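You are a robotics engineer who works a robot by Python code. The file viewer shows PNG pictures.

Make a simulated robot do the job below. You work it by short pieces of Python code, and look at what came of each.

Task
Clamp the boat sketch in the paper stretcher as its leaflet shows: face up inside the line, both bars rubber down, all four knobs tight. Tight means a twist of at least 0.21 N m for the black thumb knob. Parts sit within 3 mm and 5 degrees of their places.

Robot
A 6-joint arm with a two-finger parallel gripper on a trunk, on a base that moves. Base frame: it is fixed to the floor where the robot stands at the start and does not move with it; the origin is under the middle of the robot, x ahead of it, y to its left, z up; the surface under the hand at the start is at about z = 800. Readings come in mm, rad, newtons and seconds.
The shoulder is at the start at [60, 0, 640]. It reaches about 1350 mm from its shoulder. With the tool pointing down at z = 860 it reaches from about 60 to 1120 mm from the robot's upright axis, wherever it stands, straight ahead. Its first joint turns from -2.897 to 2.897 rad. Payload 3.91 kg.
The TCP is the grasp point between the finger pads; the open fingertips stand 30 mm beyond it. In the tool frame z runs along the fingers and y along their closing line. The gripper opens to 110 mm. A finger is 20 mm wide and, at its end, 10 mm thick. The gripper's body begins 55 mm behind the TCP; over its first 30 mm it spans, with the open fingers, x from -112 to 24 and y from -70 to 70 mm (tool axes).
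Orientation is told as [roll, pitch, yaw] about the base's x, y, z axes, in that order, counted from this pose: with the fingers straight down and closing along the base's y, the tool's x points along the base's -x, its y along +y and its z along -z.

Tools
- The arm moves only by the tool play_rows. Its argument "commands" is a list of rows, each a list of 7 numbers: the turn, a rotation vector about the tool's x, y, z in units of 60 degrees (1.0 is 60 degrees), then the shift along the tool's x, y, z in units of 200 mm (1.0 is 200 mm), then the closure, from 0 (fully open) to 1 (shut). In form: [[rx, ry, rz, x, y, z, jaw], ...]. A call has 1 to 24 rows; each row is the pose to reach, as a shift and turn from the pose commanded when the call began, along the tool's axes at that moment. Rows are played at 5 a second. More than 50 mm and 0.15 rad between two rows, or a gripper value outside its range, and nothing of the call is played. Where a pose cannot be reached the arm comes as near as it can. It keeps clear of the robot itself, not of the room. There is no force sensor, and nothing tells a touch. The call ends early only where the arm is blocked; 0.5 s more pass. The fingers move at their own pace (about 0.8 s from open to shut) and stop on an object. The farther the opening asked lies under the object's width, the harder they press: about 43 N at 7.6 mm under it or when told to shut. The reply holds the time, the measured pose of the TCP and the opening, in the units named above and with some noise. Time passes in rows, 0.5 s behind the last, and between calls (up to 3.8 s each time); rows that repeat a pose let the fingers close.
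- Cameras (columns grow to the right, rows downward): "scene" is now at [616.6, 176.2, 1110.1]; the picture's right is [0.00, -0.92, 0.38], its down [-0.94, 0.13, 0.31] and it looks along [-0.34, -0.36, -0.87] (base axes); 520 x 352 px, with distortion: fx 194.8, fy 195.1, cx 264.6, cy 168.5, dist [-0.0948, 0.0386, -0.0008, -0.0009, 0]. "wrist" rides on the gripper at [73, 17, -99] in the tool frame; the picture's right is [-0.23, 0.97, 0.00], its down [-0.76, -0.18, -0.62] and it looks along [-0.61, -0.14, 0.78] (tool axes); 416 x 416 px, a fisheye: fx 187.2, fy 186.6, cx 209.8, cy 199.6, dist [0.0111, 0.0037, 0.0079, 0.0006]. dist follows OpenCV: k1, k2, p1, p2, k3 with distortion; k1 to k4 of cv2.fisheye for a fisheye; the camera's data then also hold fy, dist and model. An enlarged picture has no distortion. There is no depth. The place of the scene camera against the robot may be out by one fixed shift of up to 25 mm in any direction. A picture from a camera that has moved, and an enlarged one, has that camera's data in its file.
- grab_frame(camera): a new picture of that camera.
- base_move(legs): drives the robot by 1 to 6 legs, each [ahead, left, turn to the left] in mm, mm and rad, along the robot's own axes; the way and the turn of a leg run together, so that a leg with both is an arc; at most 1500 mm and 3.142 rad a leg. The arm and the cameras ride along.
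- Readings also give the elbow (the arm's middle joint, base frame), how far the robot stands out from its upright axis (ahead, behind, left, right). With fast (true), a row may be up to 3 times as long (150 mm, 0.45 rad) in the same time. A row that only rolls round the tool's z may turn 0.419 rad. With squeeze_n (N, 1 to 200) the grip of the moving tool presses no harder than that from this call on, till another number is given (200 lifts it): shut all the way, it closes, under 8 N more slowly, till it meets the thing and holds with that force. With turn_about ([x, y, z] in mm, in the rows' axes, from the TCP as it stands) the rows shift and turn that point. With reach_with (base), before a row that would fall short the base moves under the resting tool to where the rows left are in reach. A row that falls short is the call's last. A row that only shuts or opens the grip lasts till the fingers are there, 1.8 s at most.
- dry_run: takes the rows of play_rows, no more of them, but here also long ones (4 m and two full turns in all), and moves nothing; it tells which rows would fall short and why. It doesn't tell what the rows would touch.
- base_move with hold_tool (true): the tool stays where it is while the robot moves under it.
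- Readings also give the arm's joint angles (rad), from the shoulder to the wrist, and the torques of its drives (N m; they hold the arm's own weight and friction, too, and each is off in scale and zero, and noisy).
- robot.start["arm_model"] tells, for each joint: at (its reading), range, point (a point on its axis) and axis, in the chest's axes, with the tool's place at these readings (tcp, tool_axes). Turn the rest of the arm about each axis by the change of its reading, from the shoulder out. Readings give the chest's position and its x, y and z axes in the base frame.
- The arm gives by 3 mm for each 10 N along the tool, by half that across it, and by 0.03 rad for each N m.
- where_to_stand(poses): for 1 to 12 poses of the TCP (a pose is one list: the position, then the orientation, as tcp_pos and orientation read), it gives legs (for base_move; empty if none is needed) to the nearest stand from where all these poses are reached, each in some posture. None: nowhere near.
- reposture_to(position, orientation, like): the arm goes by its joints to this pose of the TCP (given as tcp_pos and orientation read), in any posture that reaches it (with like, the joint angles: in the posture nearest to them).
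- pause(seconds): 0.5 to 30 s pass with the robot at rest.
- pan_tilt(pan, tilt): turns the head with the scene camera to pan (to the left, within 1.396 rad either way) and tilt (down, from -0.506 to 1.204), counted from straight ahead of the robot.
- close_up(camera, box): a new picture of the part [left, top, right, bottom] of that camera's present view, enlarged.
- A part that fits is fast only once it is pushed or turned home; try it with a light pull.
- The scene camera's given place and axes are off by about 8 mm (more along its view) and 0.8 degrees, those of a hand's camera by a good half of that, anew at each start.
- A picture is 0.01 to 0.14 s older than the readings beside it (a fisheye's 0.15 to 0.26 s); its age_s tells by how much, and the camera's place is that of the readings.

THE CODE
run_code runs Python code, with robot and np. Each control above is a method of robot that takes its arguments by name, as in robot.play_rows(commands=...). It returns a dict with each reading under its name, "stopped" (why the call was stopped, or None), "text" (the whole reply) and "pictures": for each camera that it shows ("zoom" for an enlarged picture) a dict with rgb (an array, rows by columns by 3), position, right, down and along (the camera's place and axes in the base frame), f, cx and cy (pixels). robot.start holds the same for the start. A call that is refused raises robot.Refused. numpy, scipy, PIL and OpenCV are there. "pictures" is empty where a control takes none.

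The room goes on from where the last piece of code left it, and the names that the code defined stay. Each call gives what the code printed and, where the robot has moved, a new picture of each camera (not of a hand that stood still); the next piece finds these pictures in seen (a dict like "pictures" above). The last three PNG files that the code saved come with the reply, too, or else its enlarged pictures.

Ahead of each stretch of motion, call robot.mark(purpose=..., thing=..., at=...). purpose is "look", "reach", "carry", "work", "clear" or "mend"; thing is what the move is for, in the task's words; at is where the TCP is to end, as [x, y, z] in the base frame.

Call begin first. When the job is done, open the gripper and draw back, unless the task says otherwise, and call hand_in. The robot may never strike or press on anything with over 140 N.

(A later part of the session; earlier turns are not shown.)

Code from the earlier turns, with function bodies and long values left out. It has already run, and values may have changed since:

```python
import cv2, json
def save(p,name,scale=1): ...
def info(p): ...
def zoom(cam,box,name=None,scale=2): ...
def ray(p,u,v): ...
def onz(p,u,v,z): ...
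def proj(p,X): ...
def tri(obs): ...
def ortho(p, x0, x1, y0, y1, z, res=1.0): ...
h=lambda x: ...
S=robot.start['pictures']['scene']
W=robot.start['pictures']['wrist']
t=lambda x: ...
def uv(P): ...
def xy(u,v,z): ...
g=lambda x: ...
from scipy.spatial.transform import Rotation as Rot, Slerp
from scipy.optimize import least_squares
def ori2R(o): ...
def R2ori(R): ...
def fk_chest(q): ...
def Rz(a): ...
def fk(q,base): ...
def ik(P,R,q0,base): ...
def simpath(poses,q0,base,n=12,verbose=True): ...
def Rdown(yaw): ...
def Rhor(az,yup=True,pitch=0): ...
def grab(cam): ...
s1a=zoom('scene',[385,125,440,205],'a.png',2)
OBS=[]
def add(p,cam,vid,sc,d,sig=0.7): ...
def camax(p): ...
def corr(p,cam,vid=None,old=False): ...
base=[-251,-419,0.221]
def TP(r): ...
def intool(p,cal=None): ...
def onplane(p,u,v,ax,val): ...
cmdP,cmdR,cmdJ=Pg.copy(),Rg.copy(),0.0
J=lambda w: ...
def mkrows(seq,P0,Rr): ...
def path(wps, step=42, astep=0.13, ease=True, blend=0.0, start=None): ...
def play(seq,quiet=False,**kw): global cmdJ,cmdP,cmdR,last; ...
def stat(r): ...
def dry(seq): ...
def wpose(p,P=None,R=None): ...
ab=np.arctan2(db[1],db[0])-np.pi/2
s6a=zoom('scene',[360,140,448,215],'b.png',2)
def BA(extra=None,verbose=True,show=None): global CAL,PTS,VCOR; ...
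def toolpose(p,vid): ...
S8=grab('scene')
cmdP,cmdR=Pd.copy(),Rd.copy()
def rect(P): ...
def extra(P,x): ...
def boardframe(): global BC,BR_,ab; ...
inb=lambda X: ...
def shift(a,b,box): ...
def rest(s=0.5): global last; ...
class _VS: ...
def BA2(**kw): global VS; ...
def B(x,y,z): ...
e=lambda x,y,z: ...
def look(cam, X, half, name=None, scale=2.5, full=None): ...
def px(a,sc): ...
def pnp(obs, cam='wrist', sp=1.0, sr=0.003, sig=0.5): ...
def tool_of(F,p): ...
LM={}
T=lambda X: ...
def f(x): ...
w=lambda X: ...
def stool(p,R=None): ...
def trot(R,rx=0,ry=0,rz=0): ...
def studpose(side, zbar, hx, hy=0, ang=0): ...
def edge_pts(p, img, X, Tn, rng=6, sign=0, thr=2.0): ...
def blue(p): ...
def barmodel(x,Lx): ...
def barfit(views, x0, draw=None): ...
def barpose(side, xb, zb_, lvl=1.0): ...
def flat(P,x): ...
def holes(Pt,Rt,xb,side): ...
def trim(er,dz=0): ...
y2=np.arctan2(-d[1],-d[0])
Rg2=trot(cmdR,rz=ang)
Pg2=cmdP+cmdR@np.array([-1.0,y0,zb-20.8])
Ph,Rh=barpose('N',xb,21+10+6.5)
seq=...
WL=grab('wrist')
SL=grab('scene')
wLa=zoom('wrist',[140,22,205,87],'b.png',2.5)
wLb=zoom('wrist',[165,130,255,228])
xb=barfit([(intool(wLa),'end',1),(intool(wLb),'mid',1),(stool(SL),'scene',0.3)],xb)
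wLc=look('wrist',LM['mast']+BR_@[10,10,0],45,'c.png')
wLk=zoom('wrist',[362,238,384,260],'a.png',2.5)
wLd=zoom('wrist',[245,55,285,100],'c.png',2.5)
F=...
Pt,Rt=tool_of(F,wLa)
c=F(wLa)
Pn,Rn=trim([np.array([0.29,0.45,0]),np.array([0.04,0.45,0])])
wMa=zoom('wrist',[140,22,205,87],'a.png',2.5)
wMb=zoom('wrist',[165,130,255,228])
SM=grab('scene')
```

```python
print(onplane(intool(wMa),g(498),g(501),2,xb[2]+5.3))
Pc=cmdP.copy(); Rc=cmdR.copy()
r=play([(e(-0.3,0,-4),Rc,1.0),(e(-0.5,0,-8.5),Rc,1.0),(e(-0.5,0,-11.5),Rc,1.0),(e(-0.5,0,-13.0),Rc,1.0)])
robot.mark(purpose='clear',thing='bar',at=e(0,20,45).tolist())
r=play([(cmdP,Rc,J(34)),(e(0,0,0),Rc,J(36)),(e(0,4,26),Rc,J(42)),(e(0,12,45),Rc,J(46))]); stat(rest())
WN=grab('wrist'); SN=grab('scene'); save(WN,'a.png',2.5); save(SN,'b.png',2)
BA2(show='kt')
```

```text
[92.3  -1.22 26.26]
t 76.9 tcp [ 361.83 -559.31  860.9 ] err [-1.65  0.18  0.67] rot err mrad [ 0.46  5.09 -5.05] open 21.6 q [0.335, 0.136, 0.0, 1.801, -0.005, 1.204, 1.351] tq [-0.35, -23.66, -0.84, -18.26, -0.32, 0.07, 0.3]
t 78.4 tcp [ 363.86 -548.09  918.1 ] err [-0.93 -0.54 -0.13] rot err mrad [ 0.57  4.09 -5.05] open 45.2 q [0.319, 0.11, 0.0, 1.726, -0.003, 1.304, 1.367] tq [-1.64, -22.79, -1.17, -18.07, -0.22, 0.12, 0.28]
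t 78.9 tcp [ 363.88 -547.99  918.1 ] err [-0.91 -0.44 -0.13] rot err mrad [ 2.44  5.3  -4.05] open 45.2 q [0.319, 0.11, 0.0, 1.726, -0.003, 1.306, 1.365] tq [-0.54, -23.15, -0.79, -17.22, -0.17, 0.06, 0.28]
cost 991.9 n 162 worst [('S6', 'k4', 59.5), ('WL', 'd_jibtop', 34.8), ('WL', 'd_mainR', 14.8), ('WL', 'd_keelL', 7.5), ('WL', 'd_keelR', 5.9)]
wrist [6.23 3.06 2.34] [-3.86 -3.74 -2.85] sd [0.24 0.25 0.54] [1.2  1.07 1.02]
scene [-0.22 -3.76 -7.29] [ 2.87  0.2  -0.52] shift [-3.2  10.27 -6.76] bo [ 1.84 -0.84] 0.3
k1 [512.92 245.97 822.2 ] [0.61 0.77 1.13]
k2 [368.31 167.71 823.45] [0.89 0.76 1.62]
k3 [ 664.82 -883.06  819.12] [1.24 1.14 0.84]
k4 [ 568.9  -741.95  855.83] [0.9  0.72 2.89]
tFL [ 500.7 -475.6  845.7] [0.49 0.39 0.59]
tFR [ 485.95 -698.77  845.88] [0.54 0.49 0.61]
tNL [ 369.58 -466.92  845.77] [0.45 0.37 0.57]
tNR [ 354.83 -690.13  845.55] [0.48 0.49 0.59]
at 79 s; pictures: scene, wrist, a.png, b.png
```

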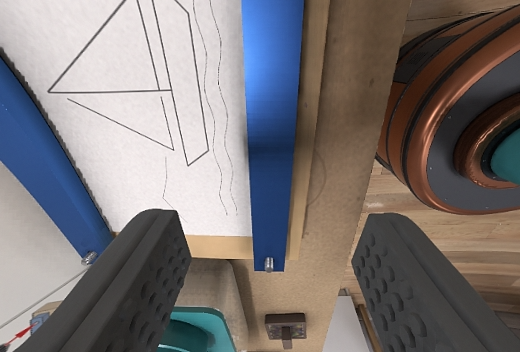

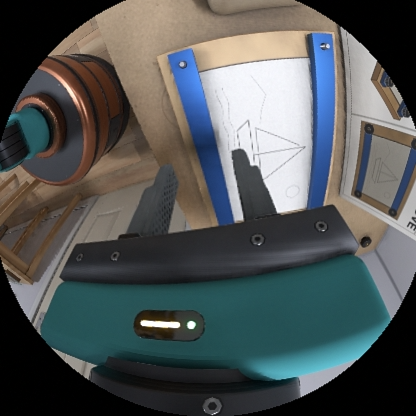

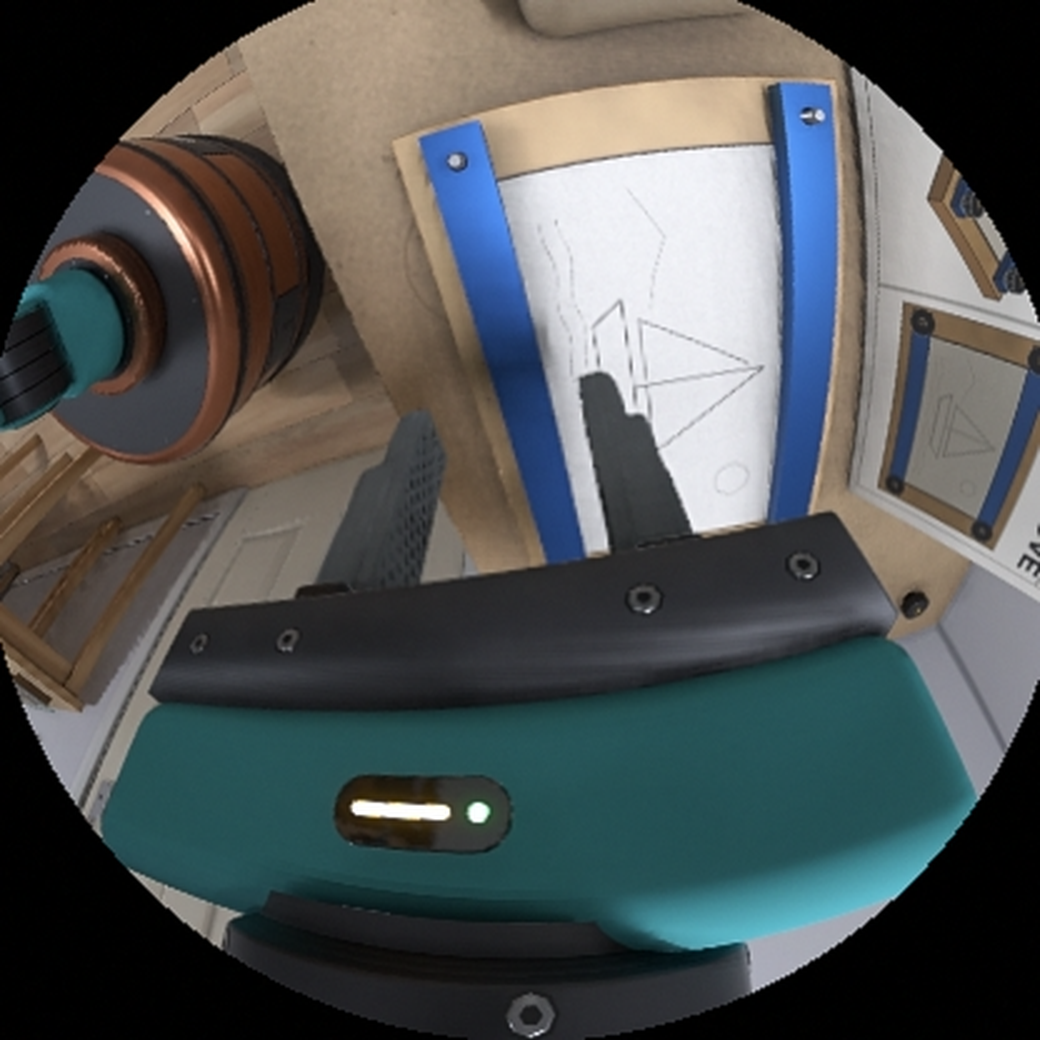

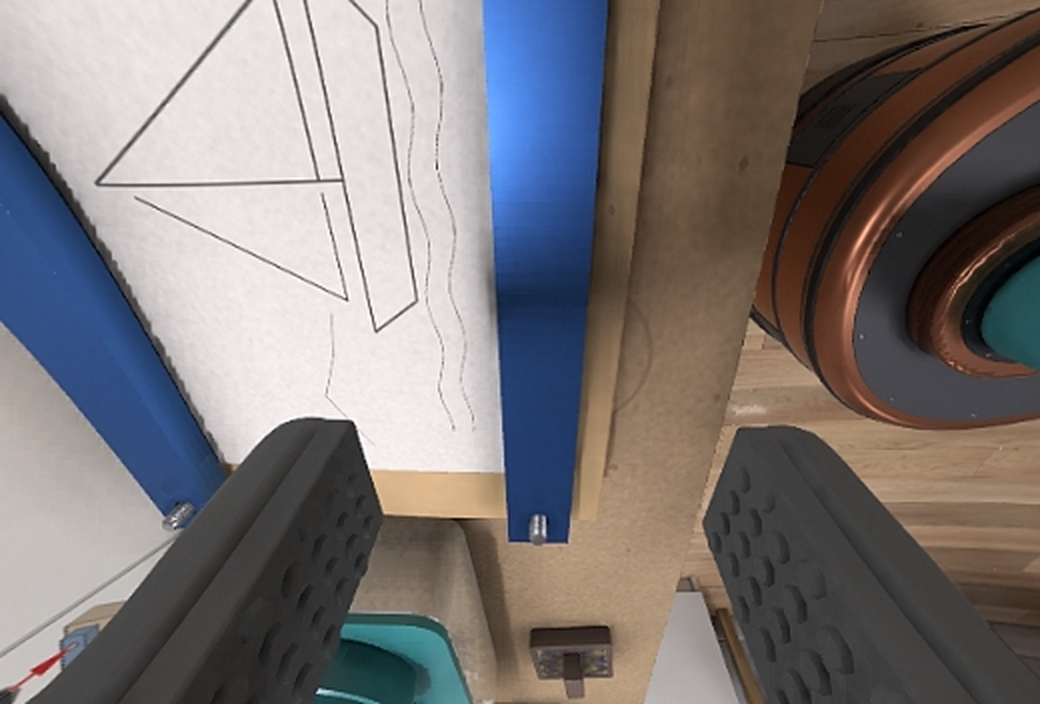

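```python
OBS[:]=[(o[:3]+('k3',)+o[4:]) if (o[2]=='WL' and o[3]=='k4') else o for o in OBS]
add(S8,'scene','S8',2,{'k4':(750,333),'tNR':(886,386),'tFR':(769,381),'lFR':(805,400),'bFR':(795,353)},0.5)
BA2(show='kt')
wNa=zoom('wrist',[352,222,392,268],'a.png',2.5)
c=corr(wLk,'wrist','WL'); print('corner',uv(onz(c,g(893),g(740),802.3)),'right edge',uv(onz(c,g(215),g(819),802.3)),'back edge',uv(onz(c,g(1039),g(610),802.3)),'tray corner',uv(onz(c,g(74),g(527),825)))
c=corr(s6a,'scene','S6'); print('back edge',uv(onz(c,h(294),h(0),802.3)),uv(onz(c,h(330),h(490),802.3)),'k4 foot',uv(onz(c,h(386),h(238),802.3)))
d=[ray(c,h(310),h(v))[1] for v in (170,308)]; print('k4 distance by size',30/np.arccos(d[0]@d[1]),uv(c['position']+ray(c,h(310),h(239))[1]*30/np.arccos(d[0]@d[1])))
c=corr(s1a,'scene','S1'); print('tray rim',[uv(onz(c,h(a),h(b),826)) for a,b in [(537,281),(464,432),(634,665),(688,490)]],'tray foot',uv(onz(c,h(404),h(450),802.3)), 'right edge',[uv(onz(c,h(a),h(b),802.3)) for a,b in [(583,122),(722,705)]])
```

```text
cost 81.2 n 167 worst [('WH', 'lFL', 3.1), ('S8', 'lFR', 2.5), ('WE', 'bFL', 1.8), ('S6', 'tFR', 1.8), ('S6', 'lFR', 1.7)]
wrist [5.76 2.68 2.94] [-6.32 -2.01 -0.74] sd [0.22 0.24 0.49] [1.09 0.93 0.87]
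scene [-0.02 -3.82 -6.8 ] [4.08 0.31 1.21] shift [-2.16 10.18 -7.3 ] bo [1.67 0.25] 0.3
k1 [513.57 245.43 817.5 ] [0.55 0.63 0.66]
k2 [366.36 166.16 817.34] [0.56 0.59 0.67]
k3 [ 665.64 -881.8   817.45] [1.02 0.89 0.62]
k4 [ 691.57 -761.35  817.42] [2.7  0.65 0.69]
tFL [ 501.67 -476.33  845.56] [0.4  0.37 0.55]
tFR [ 486.54 -698.96  845.49] [0.44 0.46 0.56]
tNL [ 370.61 -467.42  845.46] [0.36 0.35 0.53]
tNR [ 355.46 -690.12  845.47] [0.39 0.44 0.54]
corner [ 736.45 -962.4   802.3 ] right edge [ 674.88 -961.59  802.3 ] back edge [ 737.46 -935.25  802.3 ] tray corner [ 608.24 -838.72  825.  ]
back edge [ 728.86 -825.95  802.3 ] [ 734.4  -709.29  802.3 ] k4 foot [ 672.51 -757.6   802.3 ]
k4 distance by size 444.4535053979166 [ 694.58 -761.74  810.8 ]
tray rim [array([ 609.04, -838.4 ,  826.  ]), array([ 538.12, -767.09,  826.  ]), array([ 465.18, -842.45,  826.  ]), array([ 538.43, -911.94,  826.  ])] tray foot [ 538.57 -774.51  802.3 ] right edge [array([ 718.68, -962.86,  802.3 ]), array([ 463.34, -955.43,  802.3 ])]
at 79 s; pictures: a.png
```

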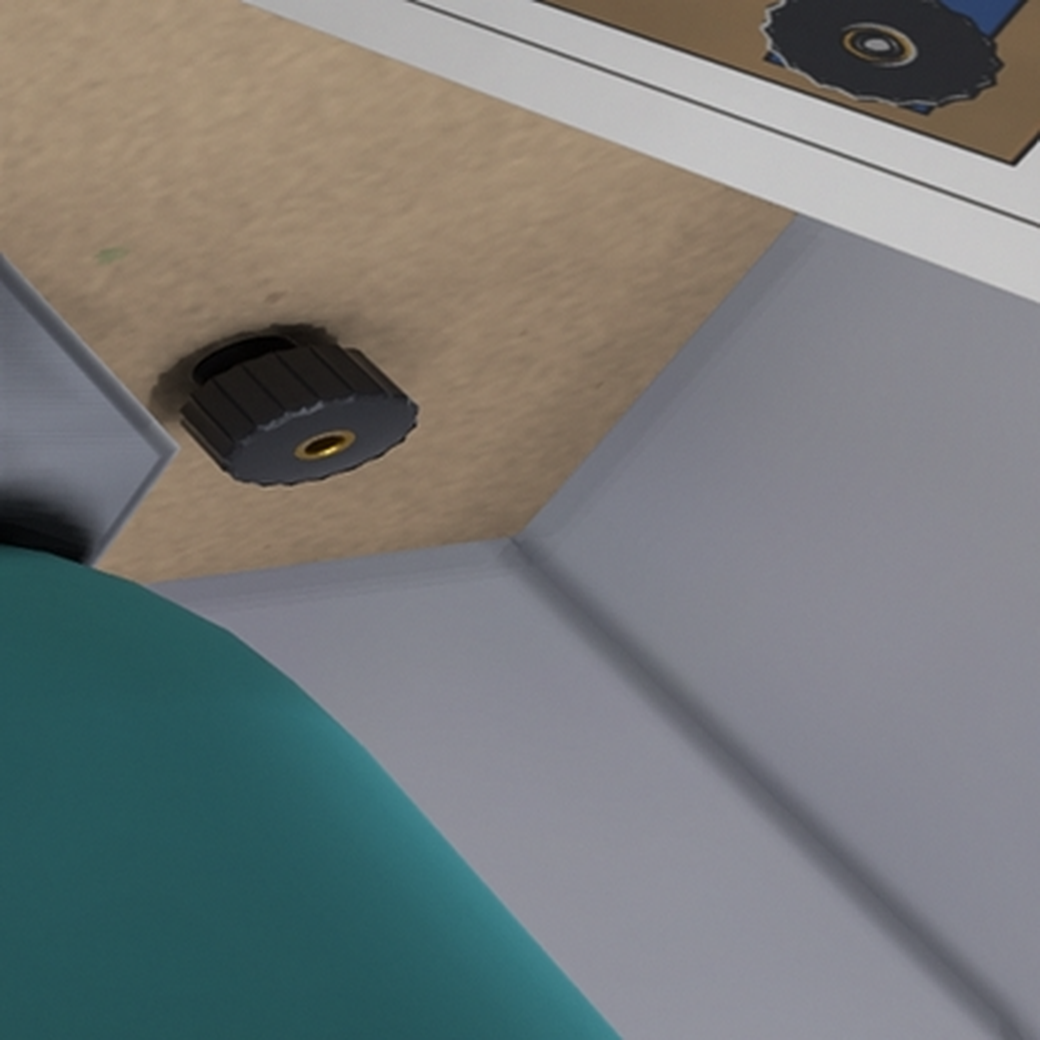

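```python
def ypath(wps,**kw):
    # waypoints (P,yaw,jaw) with the fingers down; yaw may wind on past pi
    out=[]; P0,y0,j0=cmdP,YAW,cmdJ
    for P,y,j in wps:
        n=int(abs(y-y0)//1.5)+1
        for k in range(1,n+1): out.append((P0+(P-P0)*k/n,Rdown(y0+(y-y0)*k/n),j0+(j-j0)*k/n))
        P0,y0,j0=P,y,j
    return path(out,**kw)
YAW=ab-np.pi/2
K=PTS['k2'].copy(); Gk=K+[0,0,18]
seq=ypath([(xy(350,-450,950),-1.15,J(44)),(xy(350,-160,950),-0.25,J(44)),(Gk+[0,0,75]+xy(0,-30,0),0.72,J(44)),(Gk+[0,0,42],0.85,J(44))],step=47,astep=0.147,blend=1.0)
print(len(seq))
robot.mark(purpose='reach',thing='black thumb knob',at=Gk.tolist())
r=play(seq); YAW=0.85; stat(rest())
def tzoom(cam,X,half,name=None,scale=None):
    # enlarged picture about the tool-frame point X
    full=W if cam=='wrist' else S; c=intool(full) if cam=='wrist' else stool(full)
    u,v=proj(c,np.array(X,float)); H,Wd=full['rgb'].shape[:2]; hv=half if cam=='wrist' else half*352/520
    u=np.clip(u,half,Wd-half); v=np.clip(v,hv,H-hv)
    p=zoom(cam,np.round([u-half,v-hv,u+half,v+hv]),name,scale or (2.5 if cam=='wrist' else 2)); return intool(p) if cam=='wrist' else stool(p)
wO=tzoom('wrist',[0,0,63],32,'a.png'); sO=tzoom('scene',[0,0,63],80,'b.png')
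```

```text
18
t 83.9 tcp [366.09 164.39 877.1 ] err [-0.26 -1.77 -0.24] rot err mrad [ 1.14  4.33 -0.  ] open 44.4 q [-0.66, 0.407, 0.0, 1.393, 0.002, 1.339, 0.028] tq [-0.33, -34.98, -1.16, -17.99, -0.33, 0.12, 0.38]
t 84.4 tcp [366.23 164.57 877.1 ] err [-0.13 -1.59 -0.24] rot err mrad [ 1.14  4.33 -0.  ] open 44.4 q [-0.661, 0.407, 0.0, 1.393, 0.002, 1.34, 0.028] tq [0.09, -35.94, -1.34, -17.83, -0.27, -0.01, 0.27]
at 84 s; pictures: scene, wrist, a.png, b.png
```

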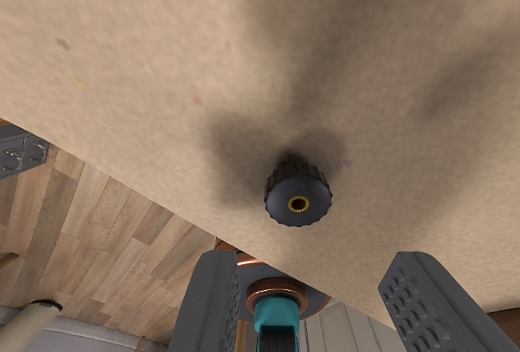

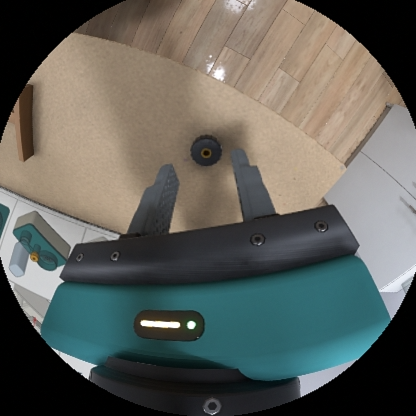

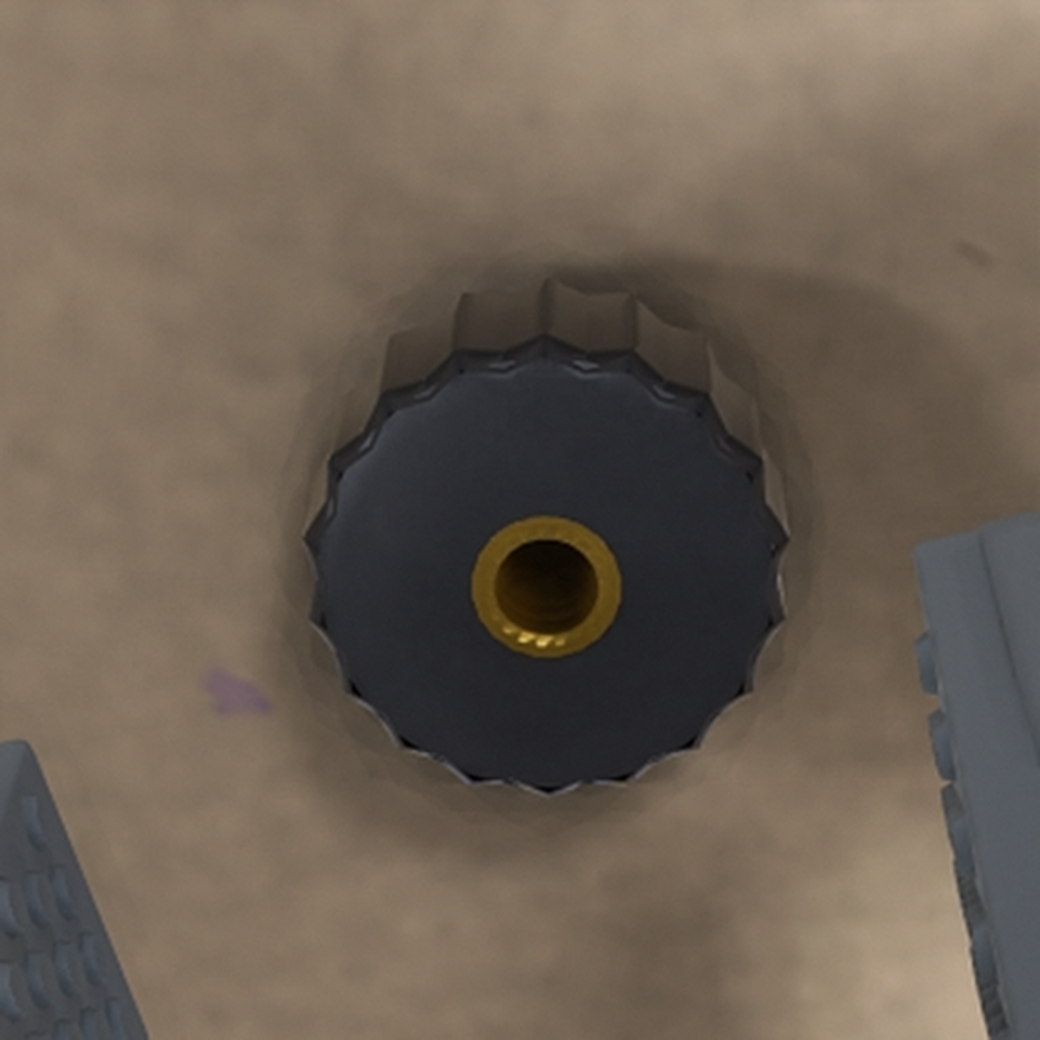

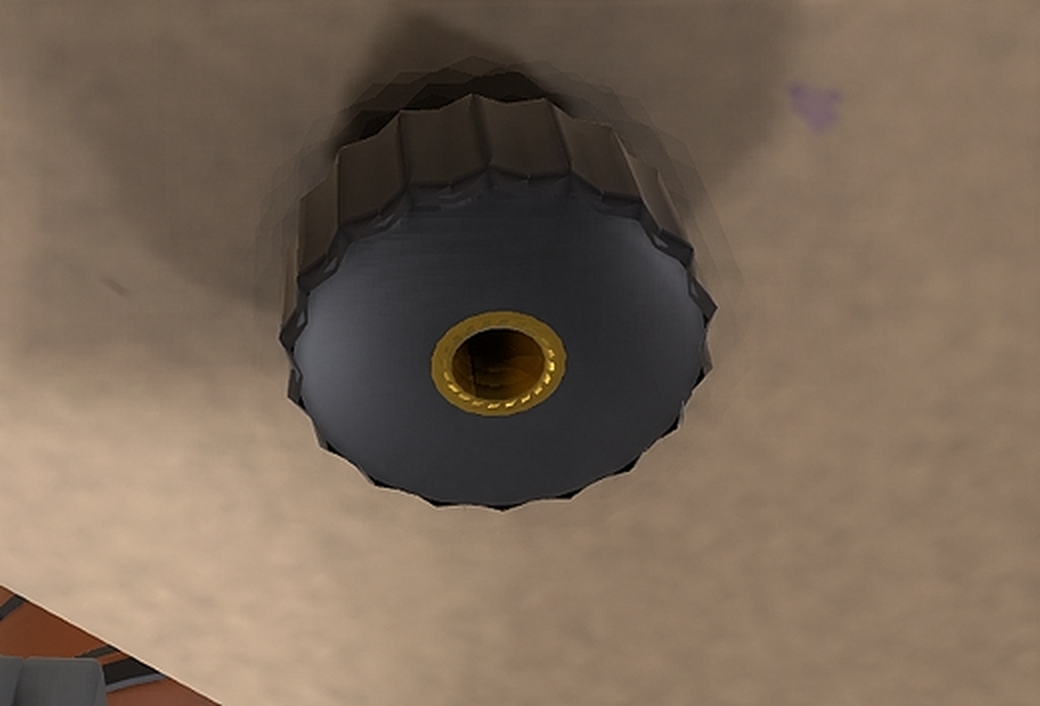

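```python
def ring_pts(p,Xg):
    im=p['rgb'].astype(float); m=(((im[...,0]-im[...,2])/(im[...,0]+im[...,2]+12))>0.36)&(im[...,0]>28)
    m=cv2.morphologyEx(m.astype(np.uint8),cv2.MORPH_CLOSE,np.ones((3,3),np.uint8))
    cs,_=cv2.findContours(m,cv2.RETR_EXTERNAL,cv2.CHAIN_APPROX_NONE); c0=proj(p,np.array(Xg,float)); rp=4.6*p['f']/np.linalg.norm(np.array(Xg)-p['position'])
    best=None
    for c in cs:
        hull=cv2.convexHull(c); A=cv2.contourArea(hull)
        if not 0.3*np.pi*rp**2<A<4*np.pi*rp**2: continue
        d=np.linalg.norm(c[:,0].mean(0)-c0)
        if best is None or d<best[0]: best=(d,hull[:,0].astype(float))
    return best[1]
def ring(views,Xg,z=None,quiet=False):
    Rr=[]
    for p in views:
        q=ring_pts(p,Xg); Rr.append((p['position'],np.array([ray(p,a,b)[1] for a,b in q])))
    def f(x):
        r=[]
        for i,(o,D) in enumerate(Rr):
            Q=o+D*((x[2]-o[2])/D[:,2])[:,None]; r+=list(np.linalg.norm(Q[:,:2]-x[:2],axis=1)-x[3+i])
        if z is not None: r.append((x[2]-z)*100)
        return np.array(r)
    s=least_squares(f,np.r_[Xg,[4.6]*len(Rr)],loss='soft_l1',f_scale=0.05)
    if not quiet: print('ring',s.x[:3],'r',s.x[3:],'res %.3f'%np.median(np.abs(s.fun)))
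    return s.x[:3]
Xk=ring([wO,sO],[0,0,60])
print('head edge: top',onplane(wO,g(545),g(337),0,Xk[0]+15*0.955),'bottom',onplane(wO,g(551),g(279),0,Xk[0]+15*0.955), cmdP[2]-Xk[2])
```

```text
ring [-1.26  1.25 59.04] r [4.47 4.58] res 0.115
head edge: top [13.07  4.53 60.63] bottom [13.07  4.73 70.28] 818.3019892189166
at 84 s; pictures: none, as the robot has not moved
```

```python
def pick(Xk):
    Pk=cmdP+cmdR@np.array([Xk[0],Xk[1],Xk[2]-18]); Rk=cmdR.copy(); hgt=Xk[2]-18
    robot.mark(purpose='reach',thing='black thumb knob',at=Pk.tolist())
    r=play([(Pk+[0,0,hgt*0.55],Rk,J(42)),(Pk+[0,0,hgt*0.16],Rk,J(39)),(Pk,Rk,J(38)),(Pk,Rk,1.0)])
    assert 26<r['opening']<31.5, r['opening']
    return Pk
Pk=pick(Xk)
def stud_hand(n,gap): return PTS['t'+n]+[0,0,34+gap]
Hs=stud_hand('NL',24); qs,_=ik(Hs,Rdown(0),[0.2,0.1,0,1.7,0,1.2,0],base); yw=0.0+(qs[6]+2.85); print(np.round(qs,2),yw)
robot.mark(purpose='carry',thing='black thumb knob',at=stud_hand('NL',0).tolist())
seq=ypath([(Pk+[0,0,35],0.88,1.0),(xy(352,-120,950),1.85,1.0),(xy(352,-400,950),yw-0.15,1.0),(Hs+[0,0,18],yw,1.0),(Hs,yw,1.0)],step=47,astep=0.147,blend=0.9); print(len(seq))
r=play(seq); YAW=yw; stat(rest())
wP=tzoom('wrist',[0,0,36],45,'a.png'); sP=tzoom('scene',[0,0,36],130,'b.png')
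Xk=ring([tzoom('wrist',[0,0,18],25),tzoom('scene',[0,0,18],70,'c.png')],[0,0,18])
```

```text
t 85.9 tcp [367.16 166.33 836.6 ] err [ 0.59 -1.59  0.3 ] rot err mrad [2.82 0.19 2.  ] open 28.1 q [-0.661, 0.422, 0.0, 1.445, 0.002, 1.267, 0.028] tq [-0.78, -36.54, -0.79, -18.0, -0.25, 0.15, 0.34]
[ 0.2   0.1   0.    1.77 -0.    1.27  0.02] 2.871196977420719
17
t 90.5 tcp [ 370.56 -467.59  904.9 ] err [-0.04 -0.18  1.44] rot err mrad [ 3.16  0.16 -4.2 ] open 28.1 q [0.199, 0.096, 0.0, 1.768, 0.003, 1.274, -2.848] tq [-0.63, -22.5, -1.4, -17.41, -0.13, 0.27, 0.28]
t 91.0 tcp [ 370.48 -467.48  904.9 ] err [-0.13 -0.06  1.44] rot err mrad [ 3.16  0.16 -4.2 ] open 28.1 q [0.199, 0.096, 0.0, 1.768, 0.003, 1.274, -2.848] tq [-0.55, -22.85, -0.77, -17.82, -0.22, 0.19, 0.33]
ring [ 1.07 -0.03 17.3 ] r [4.51 4.42] res 0.043
at 91 s; pictures: scene, wrist, a.png, b.png, c.png
```

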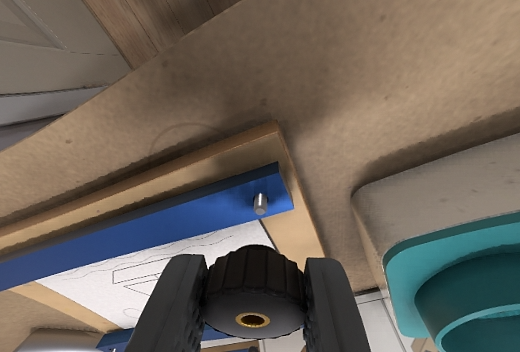

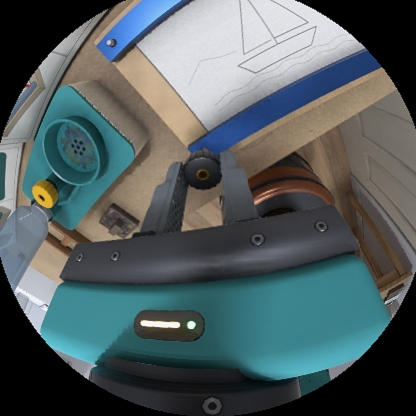

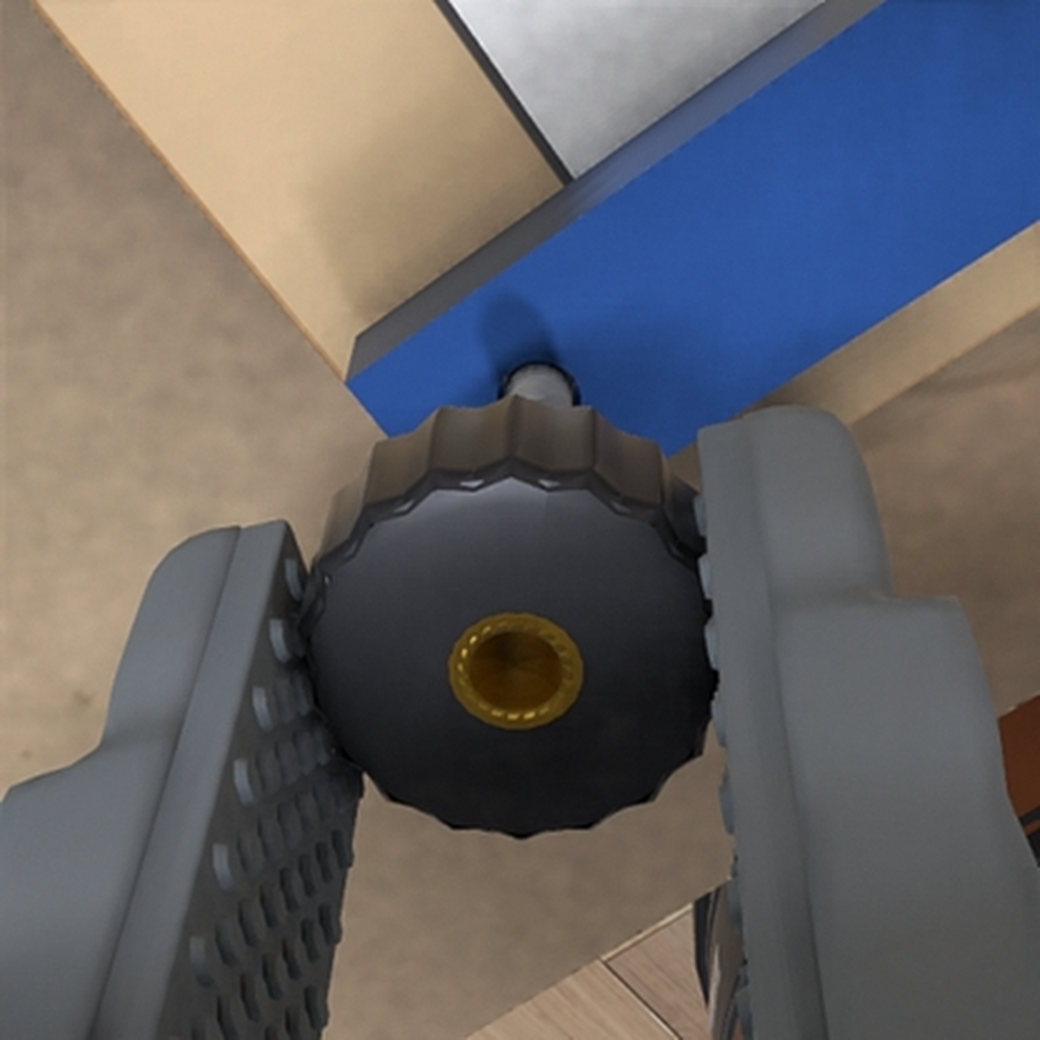

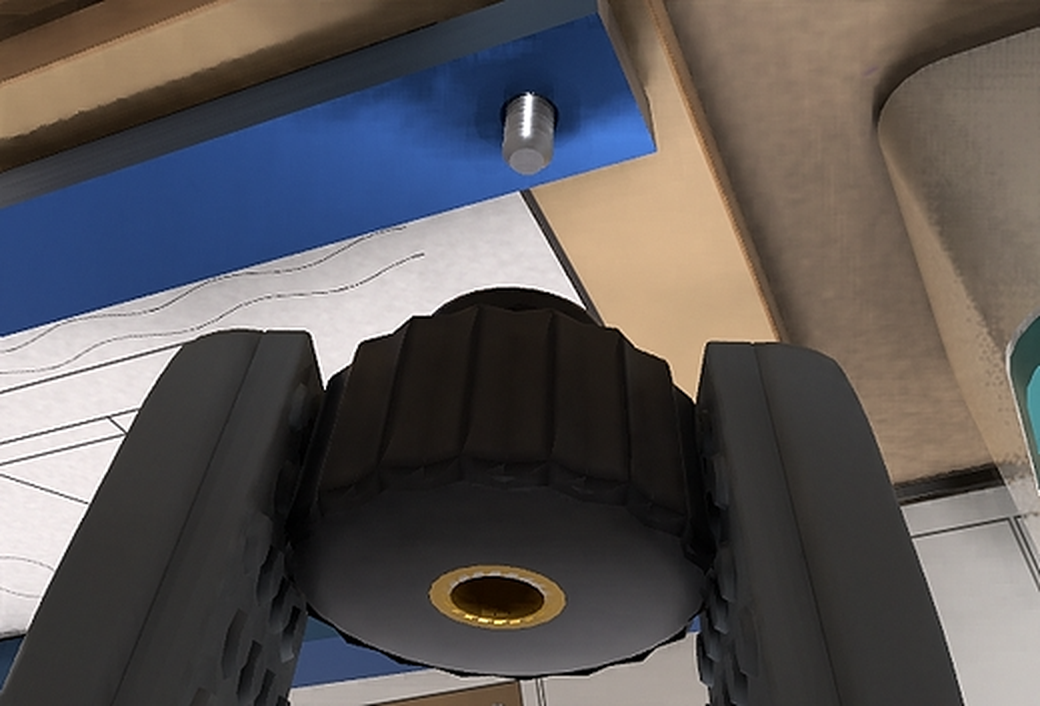

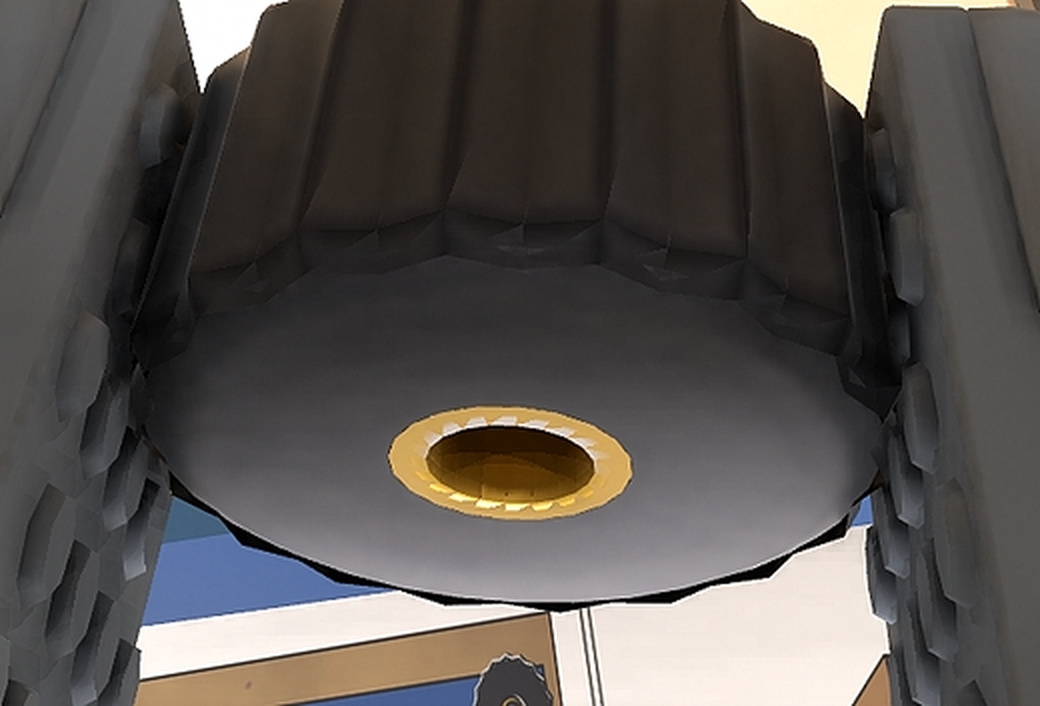

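```python
Cn,er_=tri([(wP,g(347),g(384)),(sP,h(657),h(151))]); print('bar corner',Cn,er_)
Tp=onplane(sP,h(527),h(160),2,Cn[2]-7.8); print('stud tip',Tp,'expected',cmdR.T@(PTS['tNL']-cmdP))
print('hole edge',onplane(wP,g(498),g(398),2,Cn[2]),onplane(wP,g(580),g(398),2,Cn[2]),onplane(wP,g(540),g(361),2,Cn[2]))
# knob tilt from rib corners: upper and lower ends of the ribs
def on_cyl(p,u,v,c,rad):
    o,d=ray(p,u,v); a=d[:2]@d[:2]; b=2*d[:2]@(o[:2]-c[:2]); cc=(o[:2]-c[:2])@(o[:2]-c[:2])-rad**2; s_=(-b-np.sqrt(b*b-4*a*cc))/(2*a); return o+d*s_
print('wrist rib',on_cyl(wP,g(512),g(456),Xk,15),on_cyl(wP,g(514),g(394),Xk,15))
print('scene rib',on_cyl(sP,h(463),h(455),Xk,15),on_cyl(sP,h(481),h(305),Xk,15),'collar',on_cyl(sP,h(520),h(287),Xk,8.5),on_cyl(sP,h(520),h(287),Xk,9))
```

```text
bar corner [  4.4  -15.76  65.69] [0.2, 0.2]
stud tip [-0.79  0.33 57.89] expected [ 0.  0. 58.]
hole edge [ 0.19 -3.52 65.69] [-1.43  3.42 65.69] [ 2.6   0.85 65.69]
wrist rib [15.69  3.36 18.84] [15.72  3.18 28.32]
scene rib [-13.8    1.92  18.45] [-13.8    1.93  28.65] collar [-7.42 -0.31 35.35] [-7.92 -0.35 34.95]
at 91 s; pictures: none, as the robot has not moved
```

```python
sP2=tzoom('scene',[-6,0,33],45,'a.png')
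```

```text
at 91 s; pictures: a.png
```

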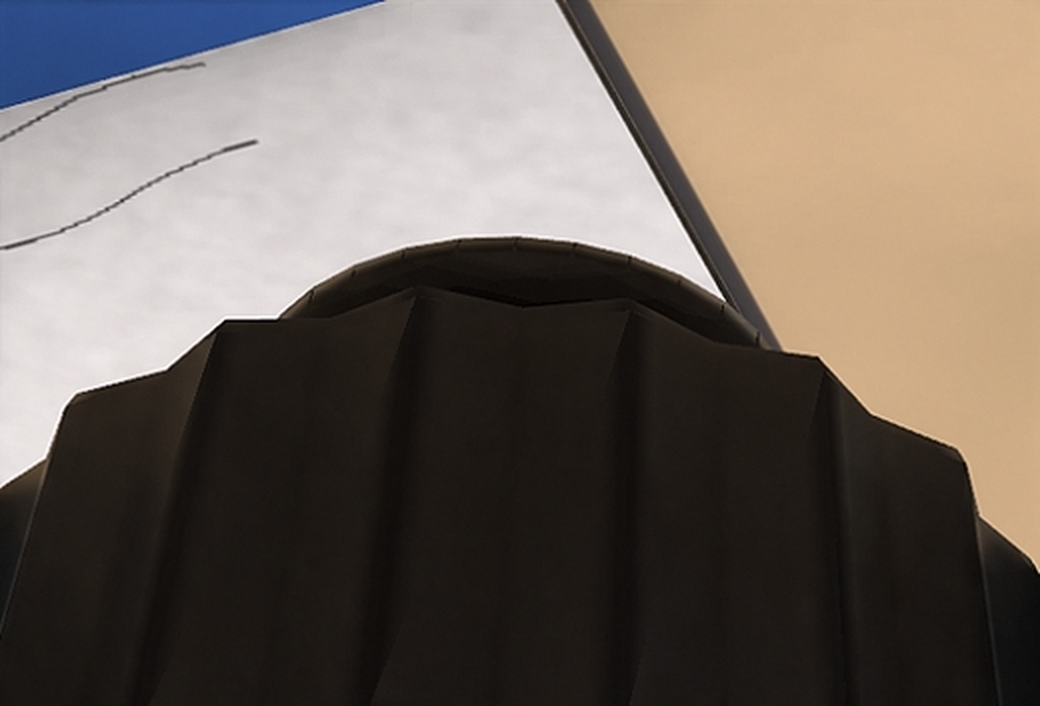

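```python
cp=[(280,318),(310,290),(353,266),(403,248),(459,238),(517,236),(576,242),(632,255),(683,276),(727,303),(761,335)]
f=lambda x:[np.linalg.norm(onplane(sP2,h(a),h(b),2,x[0])[:2]-[Xk[0],x[2]])-x[1] for a,b in cp]
s=least_squares(f,[35,8.3,0]); print(s.x,s.fun)
```

```text
[35.44  8.35  0.24] [-0.01  0.01 -0.01  0.01  0.   -0.   -0.01  0.01 -0.    0.    0.  ]
at 91 s; pictures: none, as the robot has not moved
```

```python
KH=18.3
dlt=np.array([Tp[0]-Xk[0],Tp[1]-0.1,Tp[2]-(Xk[2]+KH)]); Pc=cmdP.copy(); Rc=cmdR.copy(); et=lambda x,y,z:Pc+Rc@np.array([x,y,z],float)
off_corner=Tp-Cn
r=play([(et(dlt[0]*.7,dlt[1]*.7,9),Rc,1.0),(et(dlt[0],dlt[1],17),Rc,1.0),(et(dlt[0],dlt[1],dlt[2]-1.5),Rc,1.0)]); stat(rest())
wQ=tzoom('wrist',[0,0,30],45,'a.png'); sQ=tzoom('scene',[0,0,36],130,'b.png')
print('corner expected',proj(wQ,Cn-dlt+[0,0,1.5])*2.5+.75,proj(sQ,Cn-dlt+[0,0,1.5])*2+.5)
```

```text
t 92.1 tcp [ 367.88 -466.7   882.7 ] err [-0.95  0.11  0.04] rot err mrad [ 3.16  0.16 -4.2 ] open 28.1 q [0.197, 0.101, 0.0, 1.801, 0.003, 1.236, -2.848] tq [0.2, -23.25, -1.82, -16.67, -0.19, 0.11, 0.44]
t 92.6 tcp [ 367.88 -466.7   882.7 ] err [-0.95  0.11  0.04] rot err mrad [ 3.16  0.16 -4.2 ] open 28.1 q [0.197, 0.101, 0.0, 1.801, 0.003, 1.236, -2.847] tq [-0.26, -22.84, -0.51, -17.79, -0.19, 0.2, 0.26]
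corner expected [311.61 422.93] [680.42 302.38]
at 93 s; pictures: scene, wrist, a.png, b.png
```

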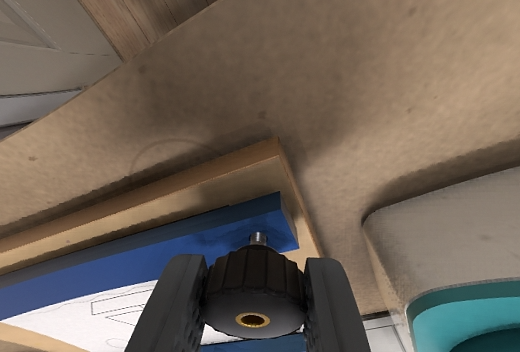

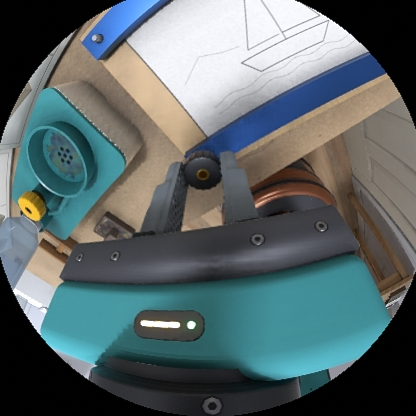

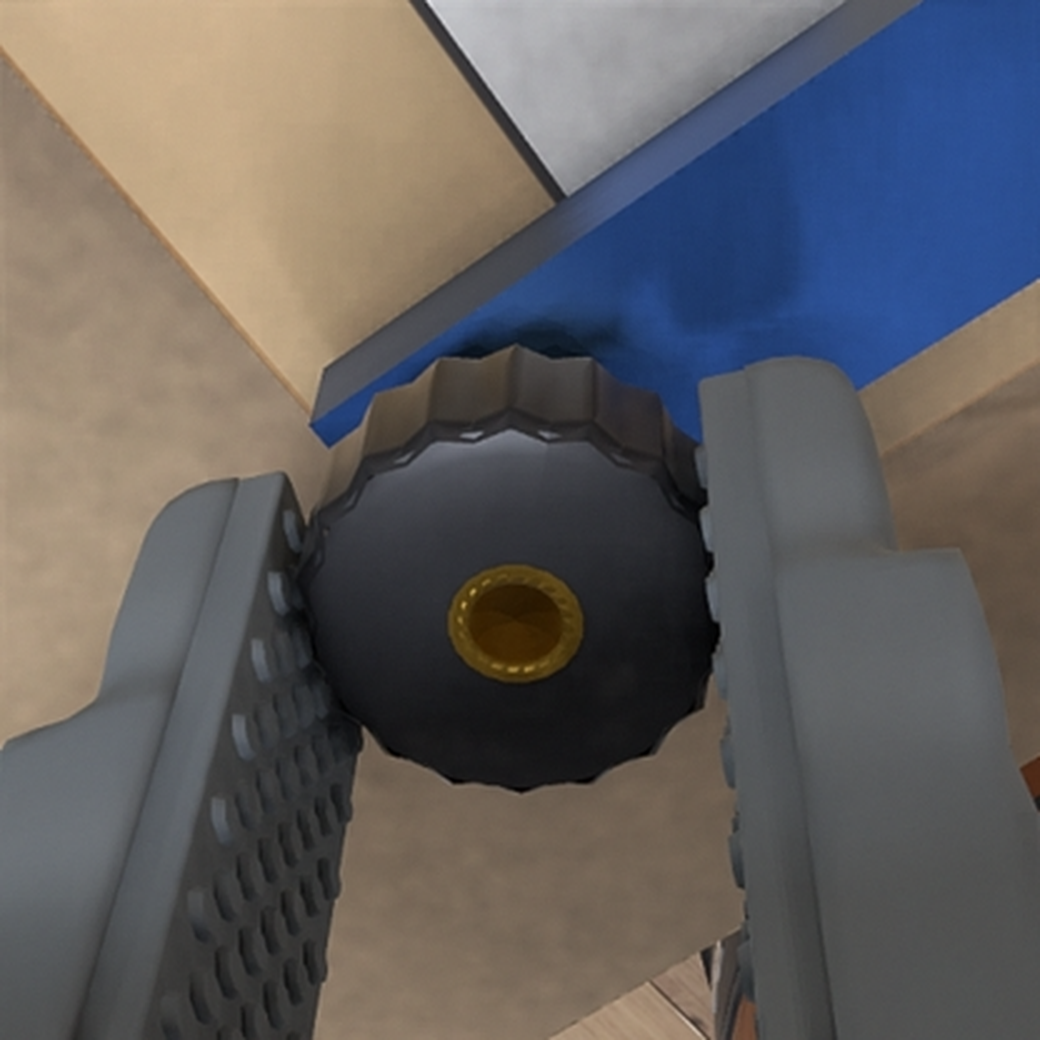

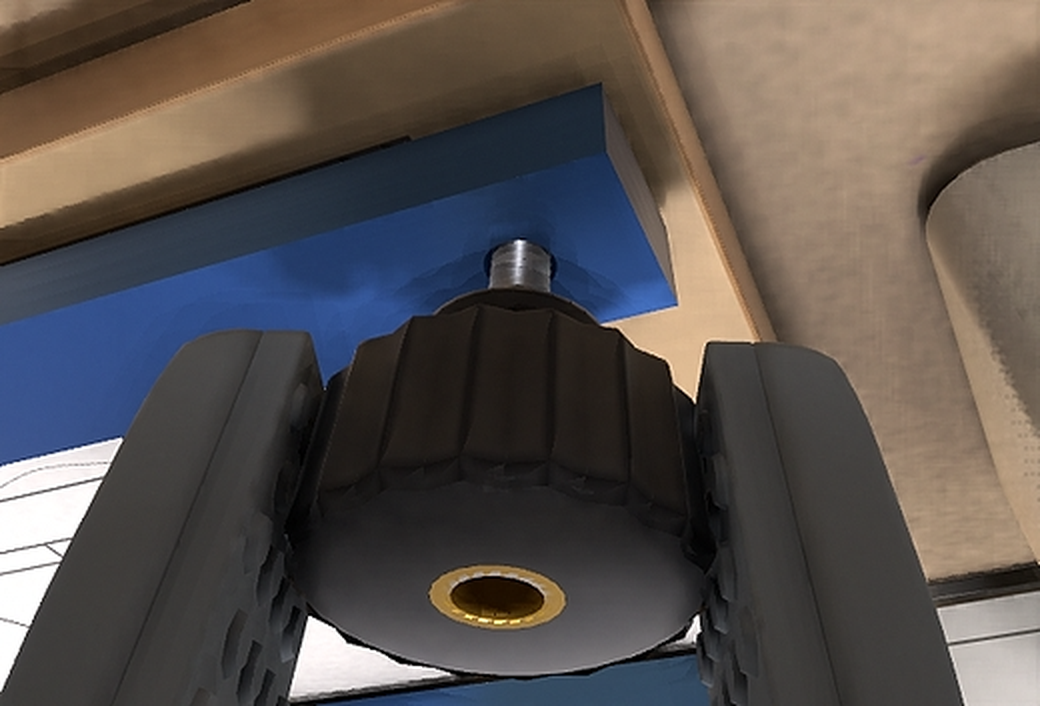

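```python
Pc=cmdP.copy()
r=play([(et(0,0,2),Rc,1.0),(et(0,0,3.5),Rc,1.0),(et(0,0,4.2),Rc,1.0)]); stat(rest())
wR=tzoom('wrist',[0,0,30],45,'a.png'); sR=tzoom('scene',[0,0,36],130,'b.png')
Xk2=ring([tzoom('wrist',[0,0,18],25),tzoom('scene',[0,0,18],70)],[0,0,18])
print('corner if free',proj(wR,Cn-dlt+[0,0,-2.7])*2.5+.75,proj(sR,Cn-dlt+[0,0,-2.7])*2+.5)
```

```text
t 93.3 tcp [ 367.94 -468.03  879.4 ] err [-0.89 -1.22  0.94] rot err mrad [ 3.16  0.16 -4.2 ] open 28.1 q [0.199, 0.101, 0.0, 1.806, 0.003, 1.229, -2.848] tq [-0.79, -21.96, -1.35, -16.82, -0.04, 0.06, 0.28]
t 93.8 tcp [ 368.08 -467.85  879.1 ] err [-0.75 -1.05  0.64] rot err mrad [ 3.16  0.16 -4.2 ] open 28.1 q [0.197, 0.103, 0.0, 1.808, 0.003, 1.229, -2.848] tq [0.55, -22.63, -0.99, -17.78, -0.23, 0.28, 0.32]
ring [ 1.07 -0.02 17.28] r [4.52 4.38] res 0.043
corner if free [305.45 447.6 ] [686.05 339.21]
at 94 s; pictures: scene, wrist, a.png, b.png
```

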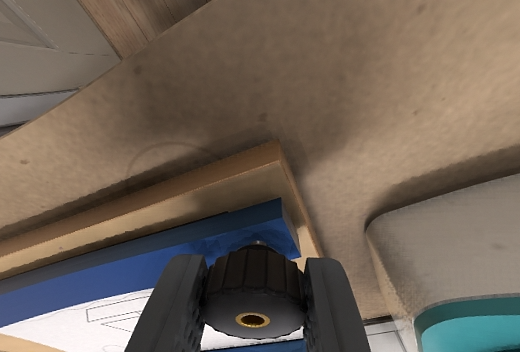

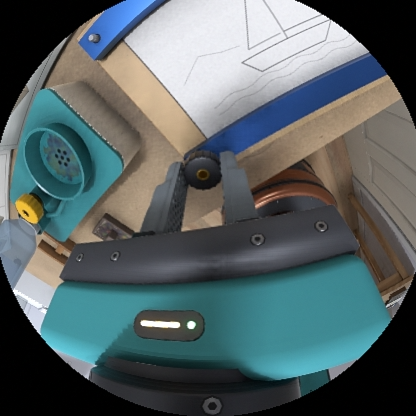

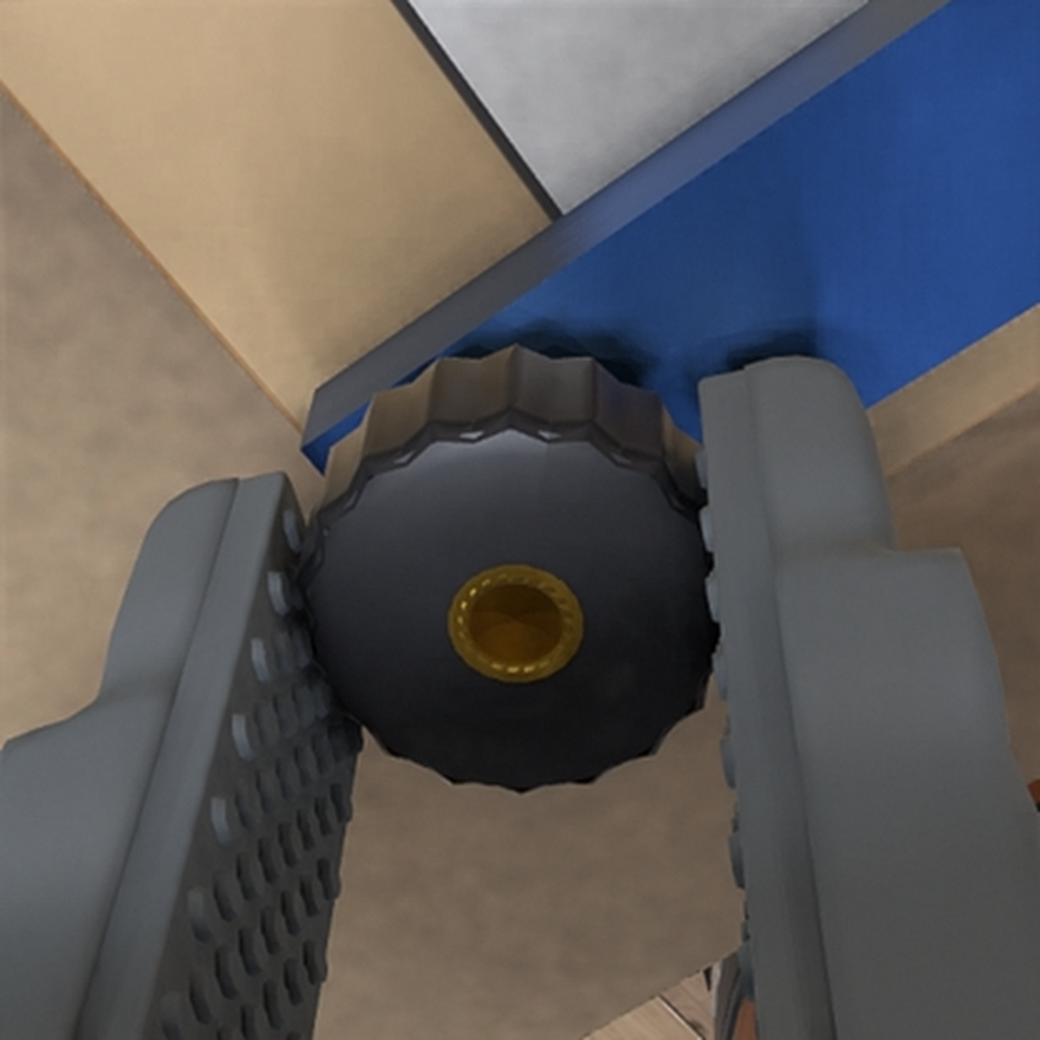

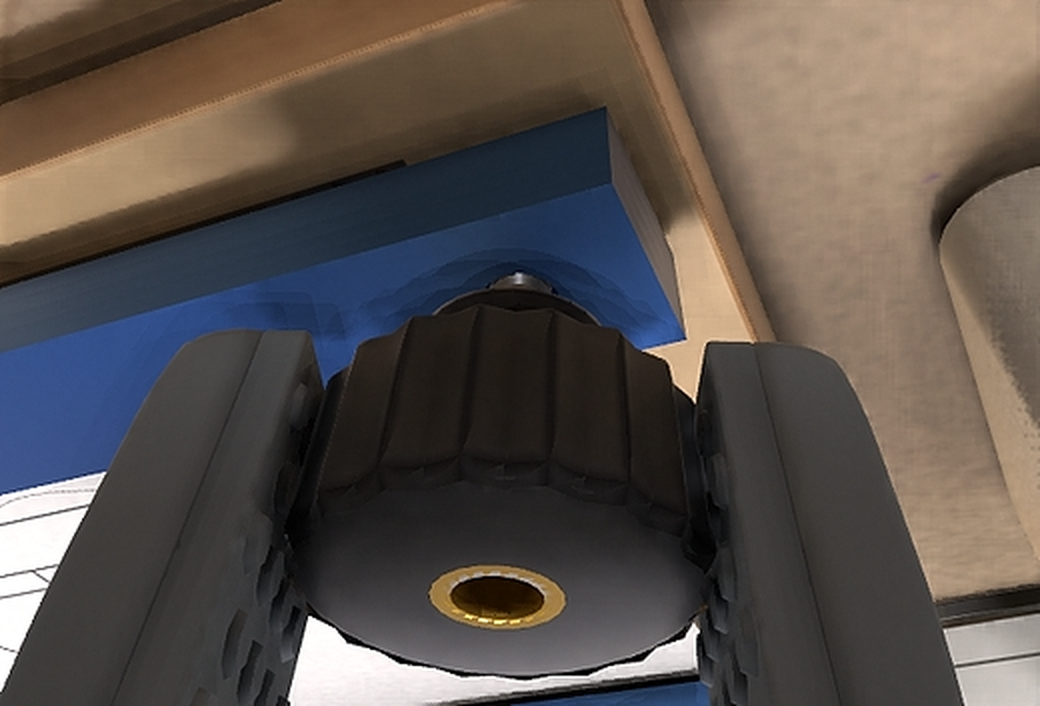

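```python
C1,_=tri([(wR,g(301),g(448)),(sR,h(684),h(339))]); print(C1,'gap',C1[2]-Xk[2]-KH)
Pc=cmdP.copy()
r=play([(et(0,0,1.2),Rc,1.0),(et(0,0,2.0),Rc,1.0)]); stat(rest())
wR=tzoom('wrist',[0,0,30],45,'a.png'); sR=tzoom('scene',[0,0,36],130,'b.png')
Xk2=ring([tzoom('wrist',[0,0,18],25),tzoom('scene',[0,0,18],70)],[0,0,18])
print('corner if free',proj(wR,C1+[0,0,-2])*2.5+.75,proj(sR,C1+[0,0,-2])*2+.5)
```

```text
[  6.33 -16.06  40.71] gap 5.1104434314417055
t 94.4 tcp [ 369.14 -467.03  876.5 ] err [ 0.31 -0.22  0.04] rot err mrad [ 0.69 -1.23 -4.2 ] open 28.1 q [0.197, 0.103, 0.0, 1.81, 0.002, 1.225, -2.847] tq [0.16, -20.88, -0.66, -16.79, -0.2, 0.15, 0.31]
t 94.9 tcp [ 369.14 -467.03  876.5 ] err [ 0.31 -0.22  0.04] rot err mrad [ 0.69 -1.23 -4.2 ] open 28.1 q [0.197, 0.103, 0.0, 1.81, 0.002, 1.225, -2.847] tq [0.6, -21.59, -0.98, -16.37, -0.21, 0.06, 0.33]
ring [ 1.06 -0.04 17.28] r [4.51 4.43] res 0.038
corner if free [301.19 459.05] [689.64 358.47]
at 95 s; pictures: scene, wrist, a.png, b.png
```

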